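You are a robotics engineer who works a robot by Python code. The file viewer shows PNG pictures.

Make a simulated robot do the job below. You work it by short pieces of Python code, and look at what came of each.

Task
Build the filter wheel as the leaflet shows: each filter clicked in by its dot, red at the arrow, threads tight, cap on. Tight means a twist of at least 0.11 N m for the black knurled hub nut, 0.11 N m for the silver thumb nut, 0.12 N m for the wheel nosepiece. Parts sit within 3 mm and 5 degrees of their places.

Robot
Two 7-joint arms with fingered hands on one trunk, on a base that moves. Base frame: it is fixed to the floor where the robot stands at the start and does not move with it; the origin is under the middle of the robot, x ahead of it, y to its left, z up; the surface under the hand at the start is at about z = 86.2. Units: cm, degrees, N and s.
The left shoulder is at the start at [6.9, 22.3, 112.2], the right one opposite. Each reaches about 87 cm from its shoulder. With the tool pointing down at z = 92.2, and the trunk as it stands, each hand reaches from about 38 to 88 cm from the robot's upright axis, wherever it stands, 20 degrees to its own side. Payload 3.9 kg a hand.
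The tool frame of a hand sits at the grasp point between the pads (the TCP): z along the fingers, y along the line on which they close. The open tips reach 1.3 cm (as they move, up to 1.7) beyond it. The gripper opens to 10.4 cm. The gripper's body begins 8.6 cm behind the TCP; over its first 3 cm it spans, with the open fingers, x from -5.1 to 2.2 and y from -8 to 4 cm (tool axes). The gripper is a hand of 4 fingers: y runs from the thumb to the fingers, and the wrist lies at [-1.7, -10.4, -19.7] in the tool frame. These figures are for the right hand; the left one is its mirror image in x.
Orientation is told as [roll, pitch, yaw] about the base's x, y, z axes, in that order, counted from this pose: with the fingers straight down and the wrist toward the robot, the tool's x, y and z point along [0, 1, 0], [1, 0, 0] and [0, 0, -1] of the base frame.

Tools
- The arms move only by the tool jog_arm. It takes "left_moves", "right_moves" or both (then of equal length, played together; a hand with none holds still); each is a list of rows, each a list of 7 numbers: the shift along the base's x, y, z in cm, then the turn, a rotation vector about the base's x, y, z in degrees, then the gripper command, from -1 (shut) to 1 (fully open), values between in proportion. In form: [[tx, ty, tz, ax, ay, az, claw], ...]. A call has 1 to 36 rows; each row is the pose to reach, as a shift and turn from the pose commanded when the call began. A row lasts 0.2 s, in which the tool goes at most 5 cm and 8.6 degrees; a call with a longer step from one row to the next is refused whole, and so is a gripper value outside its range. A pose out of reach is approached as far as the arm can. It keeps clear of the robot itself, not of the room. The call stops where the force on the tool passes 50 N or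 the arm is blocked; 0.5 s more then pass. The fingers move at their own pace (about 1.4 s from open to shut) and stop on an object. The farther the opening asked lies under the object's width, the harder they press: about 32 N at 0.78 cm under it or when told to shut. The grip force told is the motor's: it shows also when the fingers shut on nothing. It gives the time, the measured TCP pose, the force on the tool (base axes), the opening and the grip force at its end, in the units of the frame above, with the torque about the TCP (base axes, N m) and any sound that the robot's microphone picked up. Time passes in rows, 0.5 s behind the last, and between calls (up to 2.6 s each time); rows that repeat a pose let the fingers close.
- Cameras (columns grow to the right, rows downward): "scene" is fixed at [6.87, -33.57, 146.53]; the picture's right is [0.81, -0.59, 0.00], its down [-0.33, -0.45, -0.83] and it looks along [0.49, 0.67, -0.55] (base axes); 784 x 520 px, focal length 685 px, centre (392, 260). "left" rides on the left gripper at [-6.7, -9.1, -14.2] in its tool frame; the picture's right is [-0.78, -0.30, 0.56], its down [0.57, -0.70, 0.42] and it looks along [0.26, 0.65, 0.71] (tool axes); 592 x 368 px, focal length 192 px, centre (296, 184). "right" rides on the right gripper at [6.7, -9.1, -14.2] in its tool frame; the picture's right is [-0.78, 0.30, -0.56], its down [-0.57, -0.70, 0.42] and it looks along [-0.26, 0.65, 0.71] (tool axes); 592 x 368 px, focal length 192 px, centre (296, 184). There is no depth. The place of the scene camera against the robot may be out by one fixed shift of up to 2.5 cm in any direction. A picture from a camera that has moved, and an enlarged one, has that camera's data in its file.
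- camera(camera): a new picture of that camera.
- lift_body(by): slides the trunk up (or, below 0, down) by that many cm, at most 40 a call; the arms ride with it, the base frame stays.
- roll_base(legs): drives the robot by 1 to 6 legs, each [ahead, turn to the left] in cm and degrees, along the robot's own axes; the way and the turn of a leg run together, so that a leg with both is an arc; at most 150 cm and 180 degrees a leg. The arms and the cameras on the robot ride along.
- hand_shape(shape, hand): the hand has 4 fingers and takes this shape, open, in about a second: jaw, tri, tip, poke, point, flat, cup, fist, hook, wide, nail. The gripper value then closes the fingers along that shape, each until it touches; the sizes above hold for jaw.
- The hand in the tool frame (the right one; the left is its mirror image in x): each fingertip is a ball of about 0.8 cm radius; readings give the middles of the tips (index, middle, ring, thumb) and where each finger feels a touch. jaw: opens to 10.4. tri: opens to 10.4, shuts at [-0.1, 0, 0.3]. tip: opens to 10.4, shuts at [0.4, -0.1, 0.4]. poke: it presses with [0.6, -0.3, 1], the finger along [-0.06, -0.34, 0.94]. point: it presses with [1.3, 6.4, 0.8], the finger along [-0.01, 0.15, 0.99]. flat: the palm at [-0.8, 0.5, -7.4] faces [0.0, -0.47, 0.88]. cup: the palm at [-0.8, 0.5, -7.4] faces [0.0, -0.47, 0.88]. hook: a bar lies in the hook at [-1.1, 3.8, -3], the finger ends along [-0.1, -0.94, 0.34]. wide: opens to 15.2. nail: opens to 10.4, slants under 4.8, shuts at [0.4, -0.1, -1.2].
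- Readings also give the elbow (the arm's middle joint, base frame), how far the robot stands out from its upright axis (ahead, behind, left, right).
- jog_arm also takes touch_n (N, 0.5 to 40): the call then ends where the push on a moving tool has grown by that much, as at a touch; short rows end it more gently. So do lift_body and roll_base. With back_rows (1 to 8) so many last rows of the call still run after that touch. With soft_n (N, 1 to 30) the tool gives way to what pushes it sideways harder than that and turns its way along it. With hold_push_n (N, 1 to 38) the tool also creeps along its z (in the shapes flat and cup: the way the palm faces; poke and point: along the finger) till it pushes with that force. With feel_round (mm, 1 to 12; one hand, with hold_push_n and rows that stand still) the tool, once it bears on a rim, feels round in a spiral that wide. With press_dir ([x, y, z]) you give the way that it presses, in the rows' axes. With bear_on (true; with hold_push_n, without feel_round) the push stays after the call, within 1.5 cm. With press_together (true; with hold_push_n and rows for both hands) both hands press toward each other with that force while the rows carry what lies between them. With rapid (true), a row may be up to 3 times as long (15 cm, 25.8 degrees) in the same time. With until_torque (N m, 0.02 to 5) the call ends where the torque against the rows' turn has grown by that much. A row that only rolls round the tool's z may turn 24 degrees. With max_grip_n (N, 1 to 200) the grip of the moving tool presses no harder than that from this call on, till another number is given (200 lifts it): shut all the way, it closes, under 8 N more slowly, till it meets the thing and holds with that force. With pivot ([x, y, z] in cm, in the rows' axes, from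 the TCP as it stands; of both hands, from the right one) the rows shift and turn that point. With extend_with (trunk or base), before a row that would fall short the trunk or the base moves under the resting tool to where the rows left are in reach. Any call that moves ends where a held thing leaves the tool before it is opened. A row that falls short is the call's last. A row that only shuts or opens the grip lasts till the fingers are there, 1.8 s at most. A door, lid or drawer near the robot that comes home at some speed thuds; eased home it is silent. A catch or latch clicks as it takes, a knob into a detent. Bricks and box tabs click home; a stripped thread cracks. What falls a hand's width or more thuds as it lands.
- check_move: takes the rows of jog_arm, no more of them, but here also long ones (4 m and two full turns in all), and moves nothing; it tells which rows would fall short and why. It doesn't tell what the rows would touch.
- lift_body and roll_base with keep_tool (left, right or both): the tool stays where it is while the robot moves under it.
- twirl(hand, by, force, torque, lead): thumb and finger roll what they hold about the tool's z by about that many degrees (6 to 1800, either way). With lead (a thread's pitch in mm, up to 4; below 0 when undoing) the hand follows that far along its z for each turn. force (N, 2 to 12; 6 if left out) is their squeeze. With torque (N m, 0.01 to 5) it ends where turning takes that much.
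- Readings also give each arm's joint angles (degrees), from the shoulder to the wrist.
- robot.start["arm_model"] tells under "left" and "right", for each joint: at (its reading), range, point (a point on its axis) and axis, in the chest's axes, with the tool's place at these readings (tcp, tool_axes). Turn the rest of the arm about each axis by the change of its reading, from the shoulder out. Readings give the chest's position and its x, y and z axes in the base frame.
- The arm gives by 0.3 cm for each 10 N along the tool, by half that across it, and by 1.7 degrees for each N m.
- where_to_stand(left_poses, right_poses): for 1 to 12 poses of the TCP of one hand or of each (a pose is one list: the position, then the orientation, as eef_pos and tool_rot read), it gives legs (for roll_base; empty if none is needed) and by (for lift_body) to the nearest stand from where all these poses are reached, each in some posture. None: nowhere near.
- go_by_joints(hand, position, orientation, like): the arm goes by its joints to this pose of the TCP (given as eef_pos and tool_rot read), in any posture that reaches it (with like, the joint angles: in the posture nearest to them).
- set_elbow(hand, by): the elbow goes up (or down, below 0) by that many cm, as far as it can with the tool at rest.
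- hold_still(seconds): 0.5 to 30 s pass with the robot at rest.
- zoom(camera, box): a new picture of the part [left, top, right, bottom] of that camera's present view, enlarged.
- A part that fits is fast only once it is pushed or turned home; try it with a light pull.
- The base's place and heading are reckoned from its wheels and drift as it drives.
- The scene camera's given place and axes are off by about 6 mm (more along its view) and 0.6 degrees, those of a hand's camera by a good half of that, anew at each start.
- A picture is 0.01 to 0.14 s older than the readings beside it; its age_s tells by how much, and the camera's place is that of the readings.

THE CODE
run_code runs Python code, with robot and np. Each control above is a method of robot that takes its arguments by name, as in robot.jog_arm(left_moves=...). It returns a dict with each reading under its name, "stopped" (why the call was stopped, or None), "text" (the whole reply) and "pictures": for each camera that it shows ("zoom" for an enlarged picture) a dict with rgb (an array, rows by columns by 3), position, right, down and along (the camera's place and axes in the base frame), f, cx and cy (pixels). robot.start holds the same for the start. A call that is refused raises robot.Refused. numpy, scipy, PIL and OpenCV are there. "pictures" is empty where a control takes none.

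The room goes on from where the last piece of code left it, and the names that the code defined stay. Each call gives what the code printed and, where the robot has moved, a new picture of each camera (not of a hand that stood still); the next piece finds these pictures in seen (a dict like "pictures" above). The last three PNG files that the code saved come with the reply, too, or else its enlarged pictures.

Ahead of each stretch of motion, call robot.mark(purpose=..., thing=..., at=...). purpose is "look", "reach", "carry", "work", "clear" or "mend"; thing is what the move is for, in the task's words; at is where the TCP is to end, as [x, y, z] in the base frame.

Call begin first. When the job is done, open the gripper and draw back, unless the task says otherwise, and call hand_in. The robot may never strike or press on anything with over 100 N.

Request:
begin()

```text
The code runs in /workdir/runs/start0.
time_s: 0.0
left_eef_pos: [36.68, 48.35, 120.47]
left_tool_rot: [0.0, 0.0, 0.0]
left_ft_force: [1.0, -0.1, -0.6]
left_torque: [-0.01, -0.01, -0.03]
left_gripper_width: 10.38
left_gripper_force: 0.0
left_shape: jaw
left_fingertips: [[-1.23, 5.87, 0.26], [1.03, 5.98, 0.46], [3.42, 6.02, 0.05], [-0.05, -6.03, 0.1]]
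left_joint angles: [-4.0, 80.9, 62.1, 115.7, 93.6, -111.6, 18.3]
left_elbow: [7.54, 51.41, 110.07]
right_eef_pos: [60.61, 2.21, 110.94]
right_tool_rot: [0.0, 0.1, 0.0]
right_ft_force: [-0.8, 0.4, 0.8]
right_torque: [-0.01, -0.01, 0.0]
right_gripper_width: 10.35
right_gripper_force: 0.1
right_shape: jaw
right_fingertips: [[1.23, 5.99, 0.35], [-1.13, 5.98, 0.41], [-3.46, 5.9, -0.01], [-0.06, -5.96, 0.15]]
right_joint angles: [100.6, 43.4, -65.2, 78.9, -107.0, 86.0, -123.4]
right_elbow: [35.27, -29.69, 123.9]
trunk travel left (down, up): [-57.5, 36.5]
robot x, y, heading: [-0.04, 0.08, -0.2]
stands out: [68.3, 23.5, 57.5, 36.7]
chest position: [-0.06, 0.04, 112.32]
chest axes: [[1.0, 0.0, -0.0002], [0.0, 1.0, -0.0002], [0.0002, 0.0002, 1.0]]
at 0 s; pictures: scene, right, left
```

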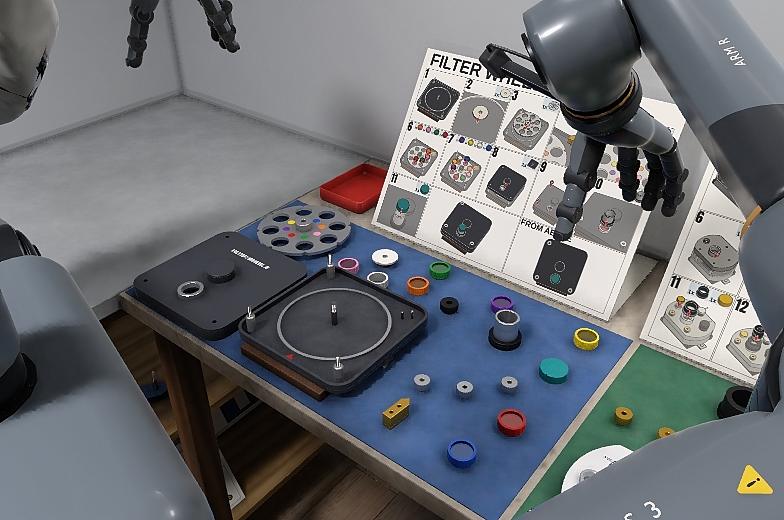

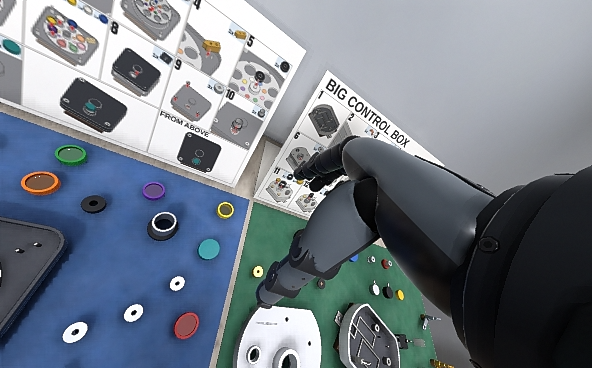

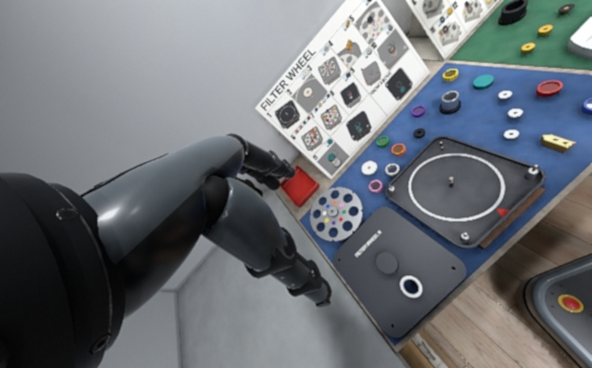

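```python
from PIL import Image
print(robot.start.keys())
def Z(cam, box, name=None):
    r = robot.zoom(camera=cam, box=box)
    p = r['pictures']['zoom']
    if name: Image.fromarray(p['rgb']).save(name)
    return p
p=Z('scene',[370,40,570,200],'a.png'); print(p['rgb'].shape, {k:v for k,v in p.items() if k!='rgb'})
p=Z('scene',[370,130,570,290],'b.png')
p=Z('scene',[480,130,680,330],'c.png')
```

```text
dict_keys(['stopped', 'text', 'time_s', 'left_eef_pos', 'left_tool_rot', 'left_ft_force', 'left_torque', 'left_gripper_width', 'left_gripper_force', 'left_shape', 'left_fingertips', 'left_joint angles', 'left_elbow', 'right_eef_pos', 'right_tool_rot', 'right_ft_force', 'right_torque', 'right_gripper_width', 'right_gripper_force', 'right_shape', 'right_fingertips', 'right_joint angles', 'right_elbow', 'trunk travel left (down, up)', 'robot x, y, heading', 'stands out', 'chest position', 'chest axes', 'pictures', 'arm_model'])
(520, 784, 3) {'position': array([  6.87, -33.57, 146.53]), 'right': array([ 0.8073, -0.5901,  0.    ]), 'down': array([-0.327 , -0.4474, -0.8324]), 'along': array([ 0.4912,  0.672 , -0.5542]), 'f': 2224.8, 'cx': 138.5, 'cy': 715.0, 'age_s': 0.085}
at 0 s; pictures: a.png, b.png, c.png
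```

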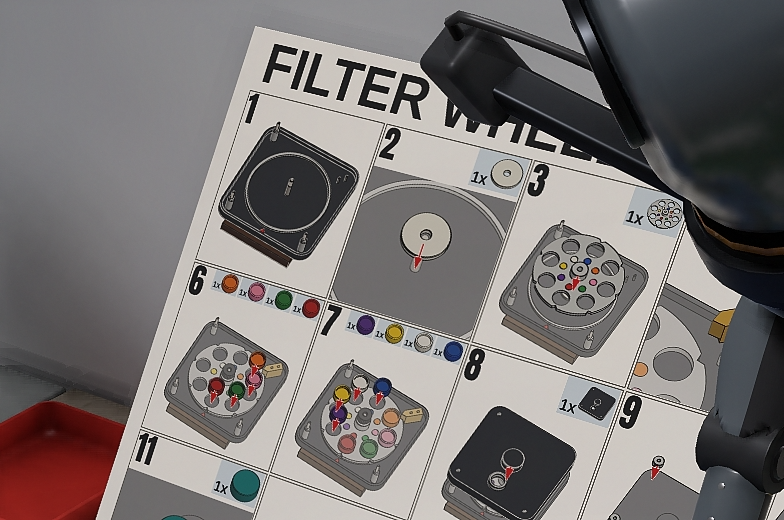

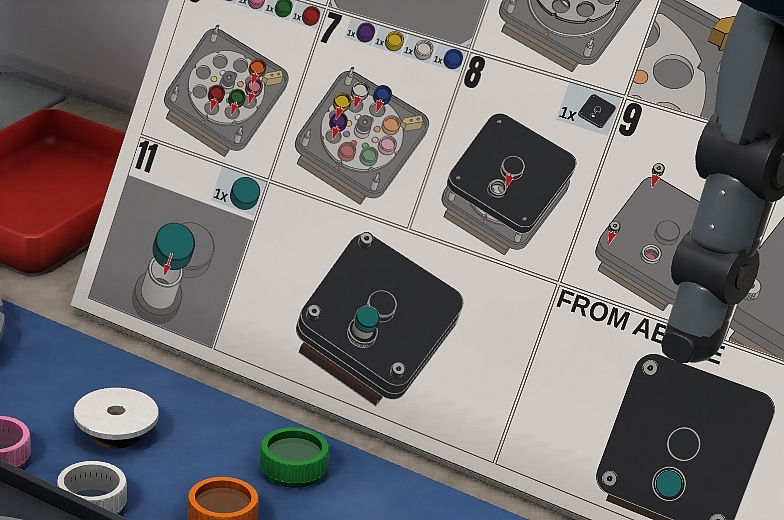

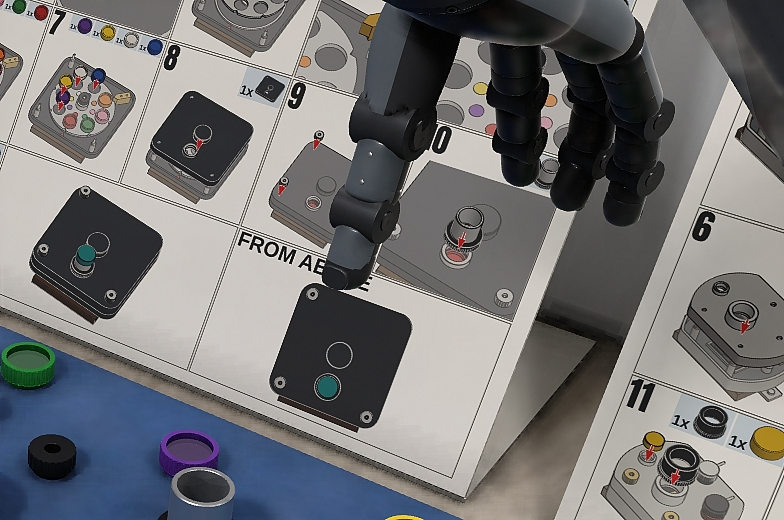

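```python
p=Z('right',[160,0,300,110],'a.png'); print(p['rgb'].shape)
p=Z('right',[150,60,290,180],'b.png')
p=Z('right',[0,0,180,130],'c.png')
```

```text
(368, 592, 3)
at 0 s; pictures: a.png, b.png, c.png
```

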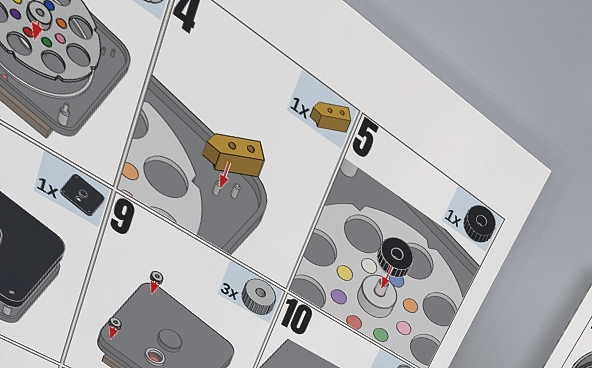

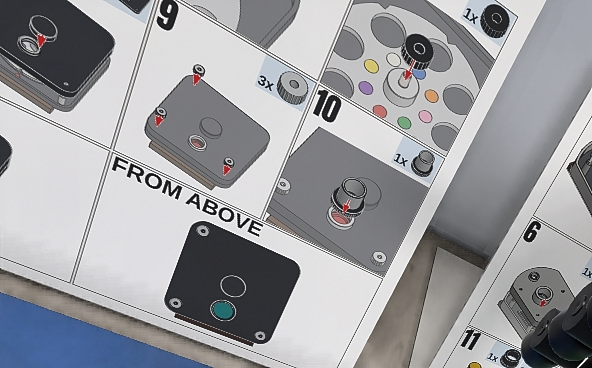

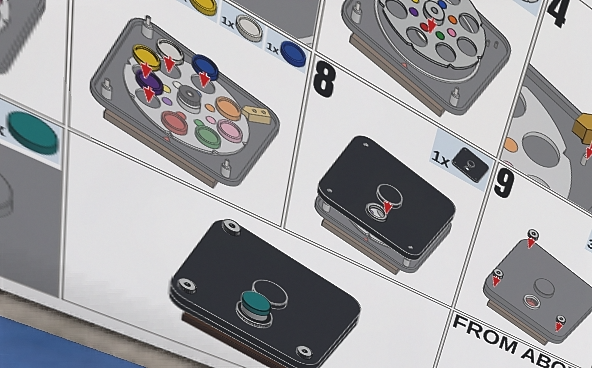

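```python
p=Z('scene',[240,185,400,285],'a.png'); print(p['rgb'].shape)
p=Z('scene',[230,245,440,405],'b.png')
p=Z('scene',[370,340,560,480],'c.png')
```

```text
(520, 784, 3)
at 0 s; pictures: a.png, b.png, c.png
```

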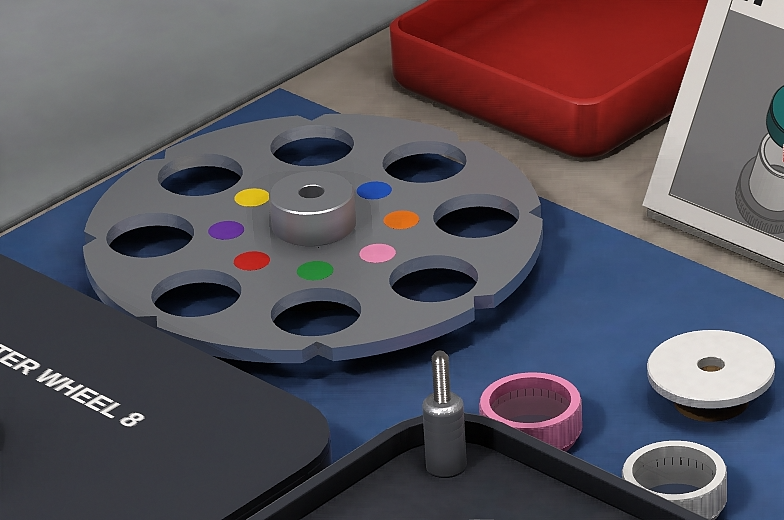

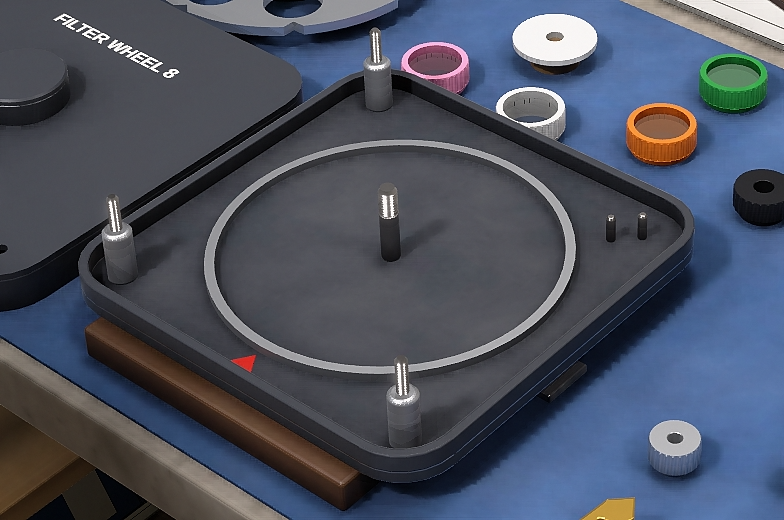

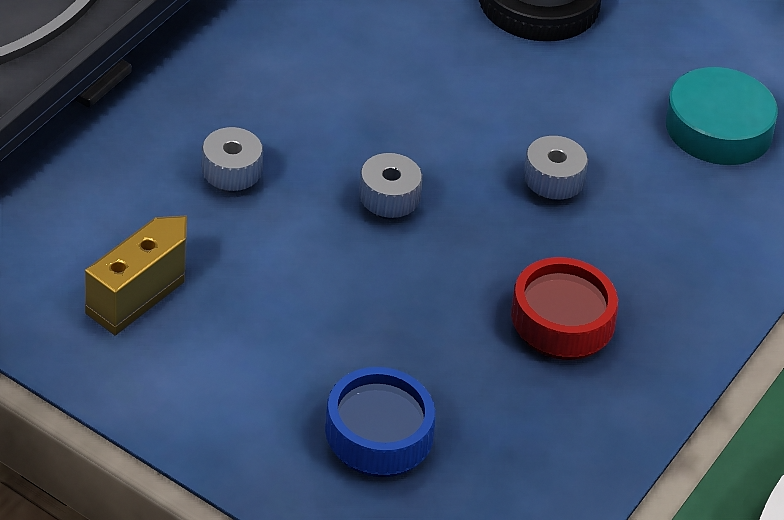

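```python
p=Z('scene',[405,65,515,135],'a.png')
p=Z('scene',[480,80,590,160],'b.png')
p=Z('scene',[390,120,500,200],'c.png')
```

```text
at 0 s; pictures: a.png, b.png, c.png
```

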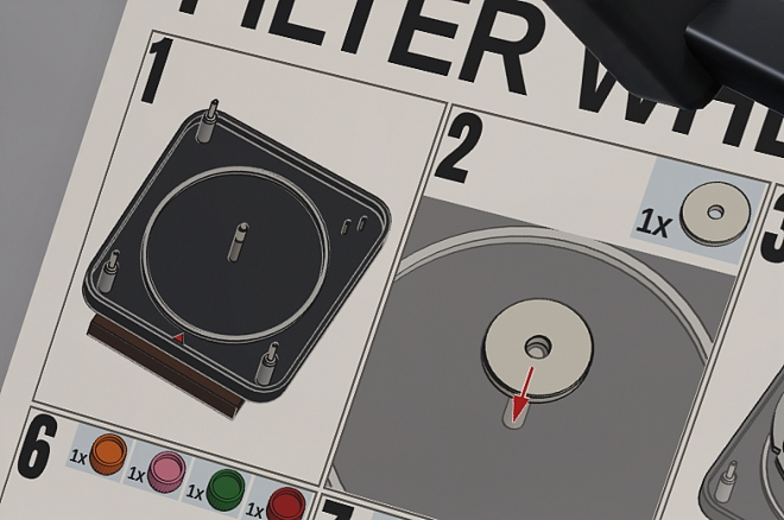

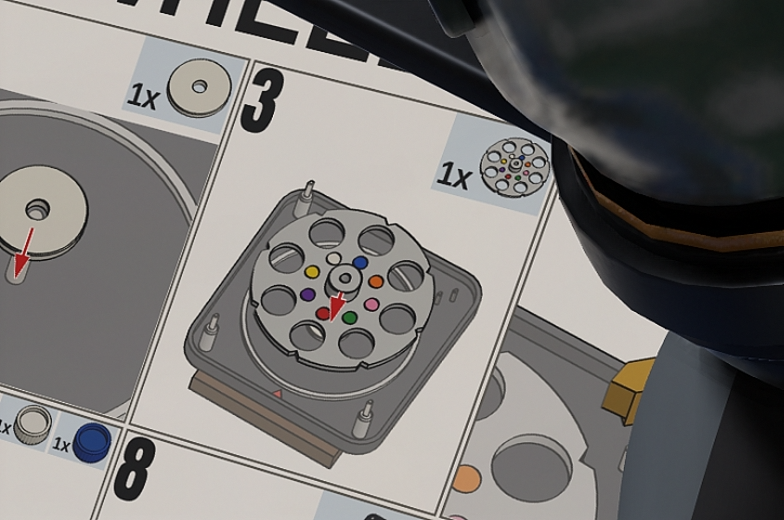

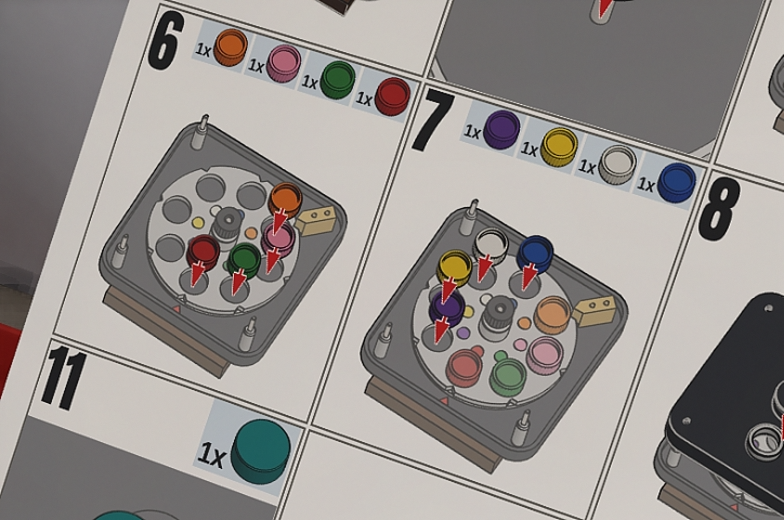

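```python
p=Z('scene',[120,215,320,350],'a.png')
p=Z('scene',[330,235,470,325],'b.png')
p=Z('scene',[470,285,610,390],'c.png')
```

```text
at 0 s; pictures: a.png, b.png, c.png
```

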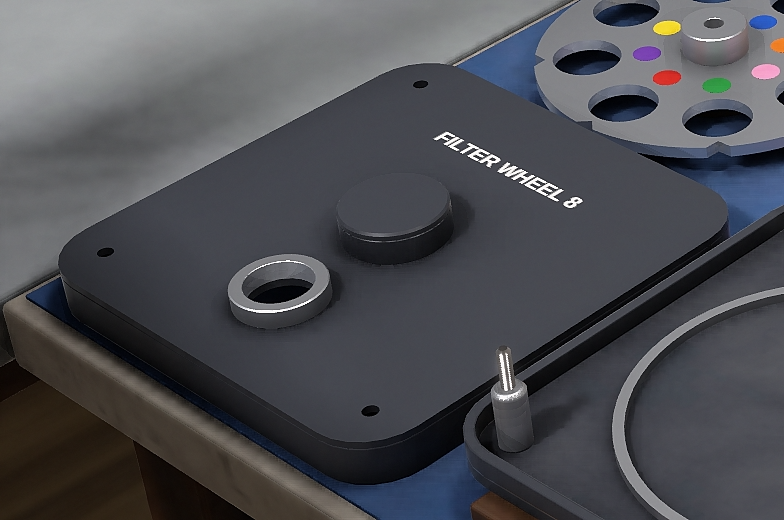

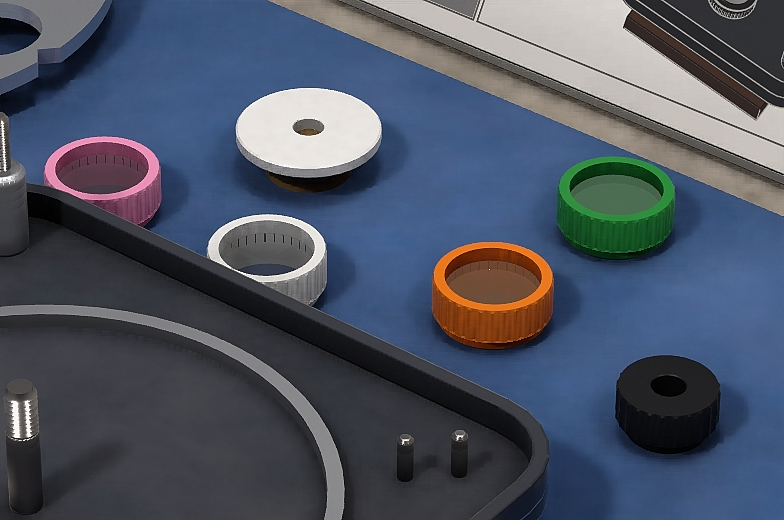

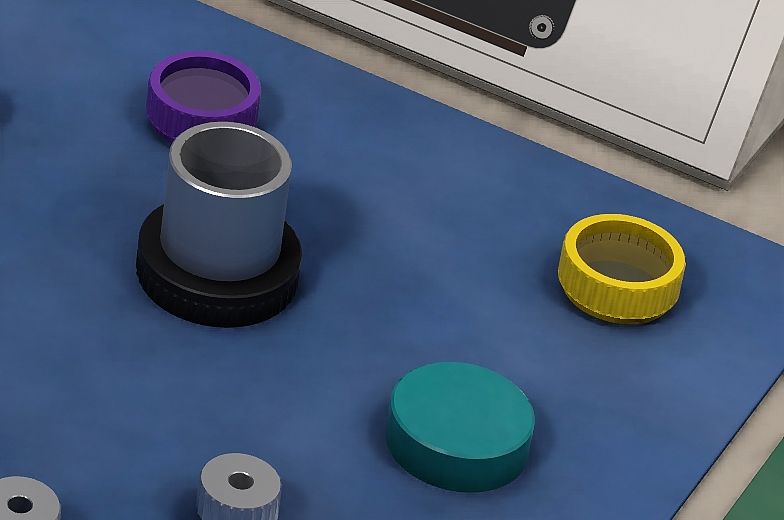

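```python
p=Z('left',[300,170,420,260],'a.png'); print(p['rgb'].shape)
p=Z('left',[380,125,560,260],'b.png')
p=Z('left',[320,195,480,345],'c.png')
for c in ['scene','left','right']:
    print(c,{k:v for k,v in robot.start['pictures'][c].items() if k!='rgb'})
print(robot.start['arm_model'])
```

```text
(368, 592, 3)
scene {'position': array([  6.87, -33.57, 146.53]), 'right': array([ 0.8073, -0.5901,  0.    ]), 'down': array([-0.327 , -0.4474, -0.8324]), 'along': array([ 0.4912,  0.672 , -0.5542]), 'f': 684.6, 'cx': 392.0, 'cy': 260.0, 'age_s': 0.085}
left {'position': array([ 27.47,  41.54, 134.65]), 'right': array([-0.2978, -0.7763, -0.5556]), 'down': array([-0.701 ,  0.5729, -0.4249]), 'along': array([ 0.6481,  0.263 , -0.7148]), 'f': 191.6, 'cx': 296.0, 'cy': 184.0, 'age_s': 0.11}
right {'position': array([ 51.44,   8.78, 125.05]), 'right': array([ 0.2968, -0.7755,  0.5573]), 'down': array([-0.6994, -0.5739, -0.4261]), 'along': array([ 0.6502, -0.2633, -0.7126]), 'f': 191.6, 'cx': 296.0, 'cy': 184.0, 'age_s': 0.107}
{'left': {'at': [-4.0, 80.85, 62.15, 115.67, 93.59, -111.62, 18.3], 'range': [[-66.0, 170.0], [-23.0, 147.0], [-147.0, 147.0], [2.0, 144.0], [-164.0, 164.0], [-115.0, 115.0], [-172.0, 172.0]], 'point': [[6.98, 15.34, 0.01], [6.84, 22.29, 0.02], [6.57, 30.85, -1.35], [7.5, 51.28, -2.04], [13.36, 50.94, 7.62], [26.1, 50.02, 27.91], [29.41, 50.02, 23.52]], 'axis': [[0.0, -0.9553, -0.2957], [0.9976, 0.0206, -0.0665], [0.0309, -0.987, 0.1578], [0.8529, -0.0563, -0.5191], [-0.4831, 0.2919, -0.8255], [-0.251, -0.9494, -0.1888], [-0.6018, 0.0003, 0.7987]], 'slides': [False, False, False, False, False, False, False], 'tcp': [36.54, 48.33, 8.26], 'tool_axes': [[0.0003, 1.0, -0.0001], [1.0, -0.0003, -0.0001], [-0.0001, -0.0001, -1.0]]}, 'right': {'at': [100.63, 43.43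, -65.19, 78.91, -107.02, 86.02, -123.44], 'range': [[-66.0, 170.0], [-23.0, 147.0], [-147.0, 147.0], [2.0, 144.0], [-164.0, 164.0], [-115.0, 115.0], [-172.0, 172.0]], 'point': [[6.98, -15.37, 0.01], [9.0, -21.6, 2.33], [16.65, -24.84, 4.83], [35.44, -29.66, 11.35], [43.07, -22.2, 15.07], [50.11, 0.48, 18.37], [53.42, 0.49, 13.97]], 'axis': [[0.0, -0.9554, 0.2954], [0.1845, -0.2903, -0.939], [0.8815, -0.3735, 0.2887], [-0.3499, -0.1062, 0.9308], [0.4807, 0.8325, 0.2756], [-0.6665, 0.5511, -0.5021], [0.6019, 0.0003, -0.7986]], 'slides': [False, False, False, False, False, False, False], 'tcp': [60.56, 2.17, -1.29], 'tool_axes': [[-0.0002, 1.0, 0.0003], [1.0, 0.0002, 0.0001], [0.0001, 0.0003, -1.0]]}}
at 0 s; pictures: a.png, b.png, c.png
```

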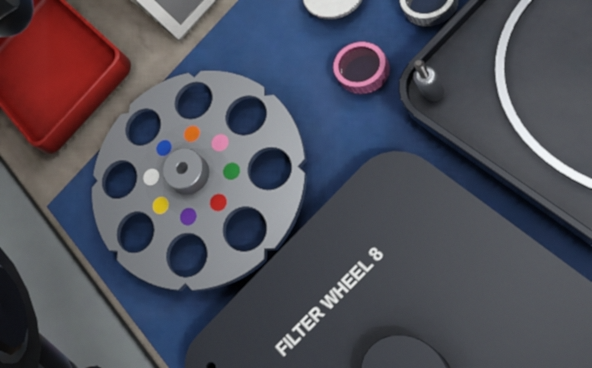

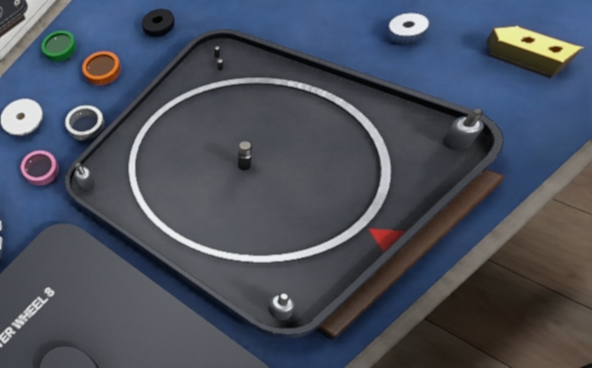

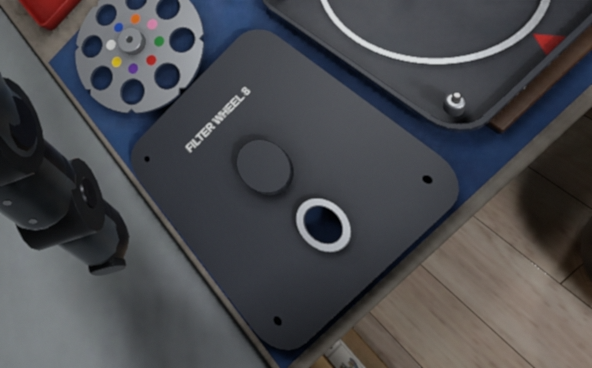

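```python
import cv2, pickle, time
from scipy.spatial.transform import Rotation as Rot
from scipy.optimize import least_squares
np.set_printoptions(precision=3, suppress=True, linewidth=160)
BASE={'scene':(784,520,684.6,392.,260.),'left':(592,368,191.6,296.,184.),'right':(592,368,191.6,296.,184.)}
def mosaic(cam, box, s=6):
    W,H,f0,cx0,cy0=BASE[cam]
    l,t,r,b=box
    w=int((r-l)*s); h=int((b-t)*s)
    out=np.zeros((h,w,3),np.uint8); best=np.full((h,w),-1.0,np.float32)
    tw,th=W/s,H/s
    nx=max(1,int(np.ceil((r-l-tw)/(tw*0.94)))+1); ny=max(1,int(np.ceil((b-t-th)/(th*0.94)))+1)
    xs=np.linspace(l,max(l,r-tw),nx); ys=np.linspace(t,max(t,b-th),ny)
    F=f0*s; CX=(cx0-l)*s; CY=(cy0-t)*s
    for y in ys:
        for x in xs:
            x=min(x,W-tw); y=min(y,H-th)
            p=robot.zoom(camera=cam,box=[float(x),float(y),float(x+tw),float(y+th)])['pictures']['zoom']
            k=F/p['f']
            # continuous coords: pixel centre = index+0.5
            M=np.array([[k,0,CX-k*p['cx']+0.5*k-0.5],[0,k,CY-k*p['cy']+0.5*k-0.5]])
            im=cv2.warpAffine(p['rgb'],M,(w,h),flags=cv2.INTER_CUBIC)
            hh,ww=p['rgb'].shape[:2]
            yy,xx=np.mgrid[0:hh,0:ww]
            d=np.minimum(np.minimum(xx+1,ww-xx),np.minimum(yy+1,hh-yy)).astype(np.float32)
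            dm=cv2.warpAffine(d,M,(w,h),flags=cv2.INTER_NEAREST,borderValue=-2)
            m=dm>best
            out[m]=im[m]; best[m]=dm[m]
    return dict(rgb=out,position=np.array(p['position']),right=np.array(p['right']),down=np.array(p['down']),along=np.array(p['along']),f=F,cx=CX,cy=CY,cam=cam)
t0=time.time()
S0=mosaic('scene',[110,160,650,520]); print(time.time()-t0)
L0=mosaic('left',[280,50,592,350]); print(time.time()-t0)
R0=mosaic('right',[0,100,260,368]); print(time.time()-t0)
for n,p in (('S0',S0),('L0',L0),('R0',R0)):
    Image.fromarray(p['rgb']).save(n+'.png'); print(p['rgb'].shape,p['f'],p['cx'],p['cy'])
p=robot.zoom(camera='scene',box=[200.3,200.2,330.97,286.87])['pictures']['zoom']; print(p['f'],p['cx'],p['cy'])
```

```text
28.88219118118286
43.96670484542847
52.39297533035278
(2160, 3240, 3) 4107.6 1692.0 600.0
(1800, 1872, 3) 1149.6 96.0 804.0
(1608, 1560, 3) 1149.6 1776.0 504.0
4105.8 1149.8 358.7
at 0 s; pictures: L0.png, R0.png
```

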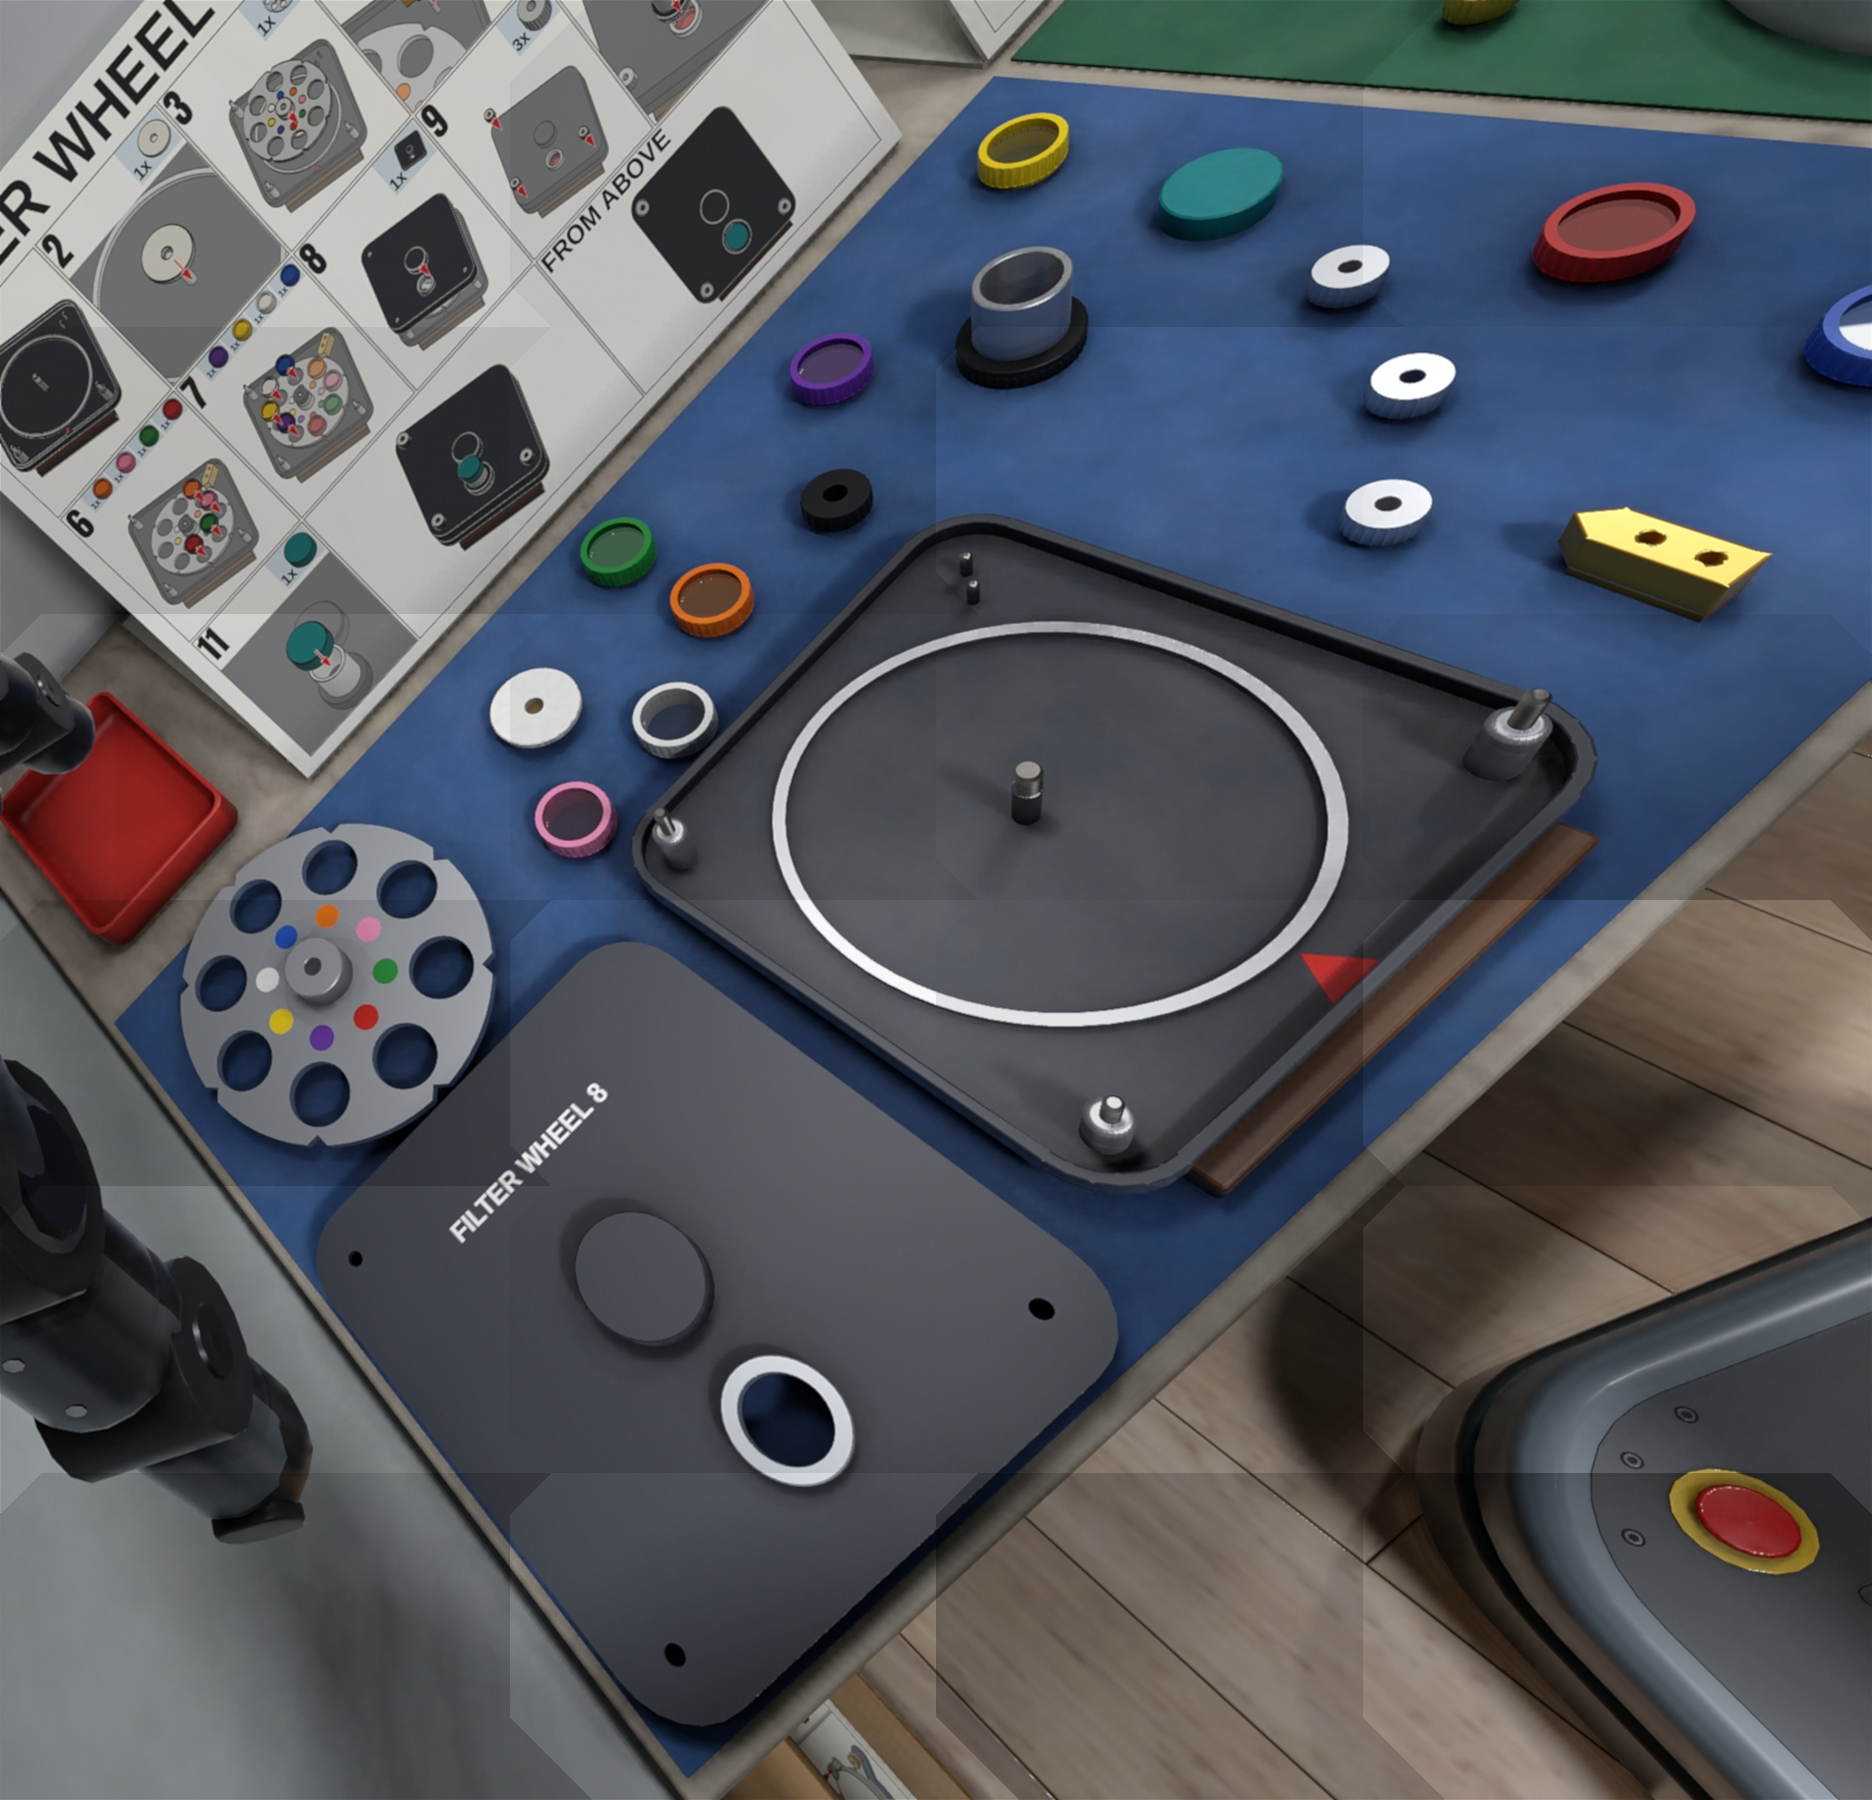

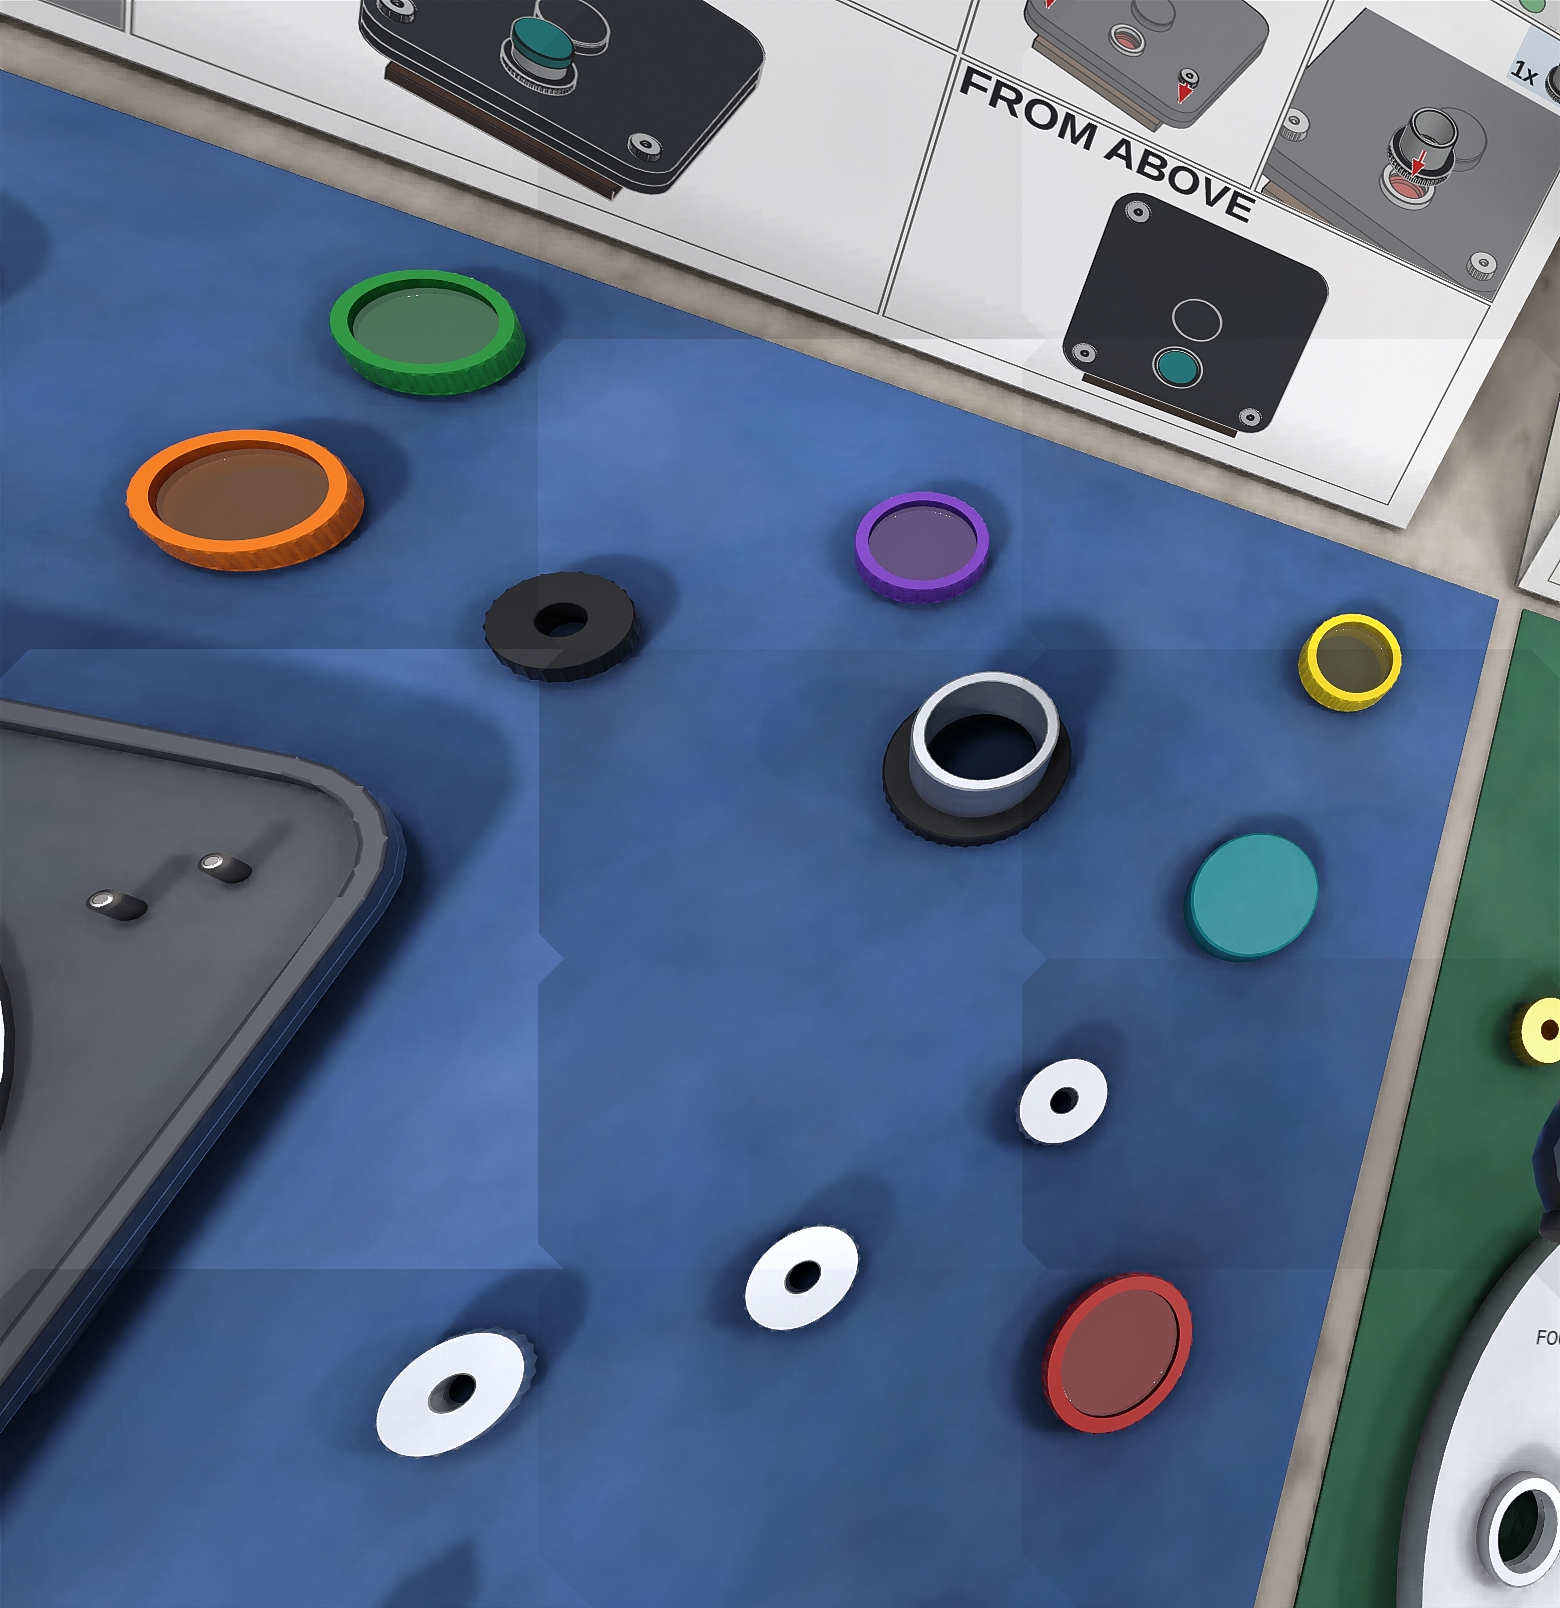

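```python
Image.fromarray(S0['rgb'][100:1500,0:1700]).save('a.png')
Image.fromarray(S0['rgb'][400:2160,1400:3240]).save('b.png')
```

```text
at 0 s; pictures: a.png, b.png
```

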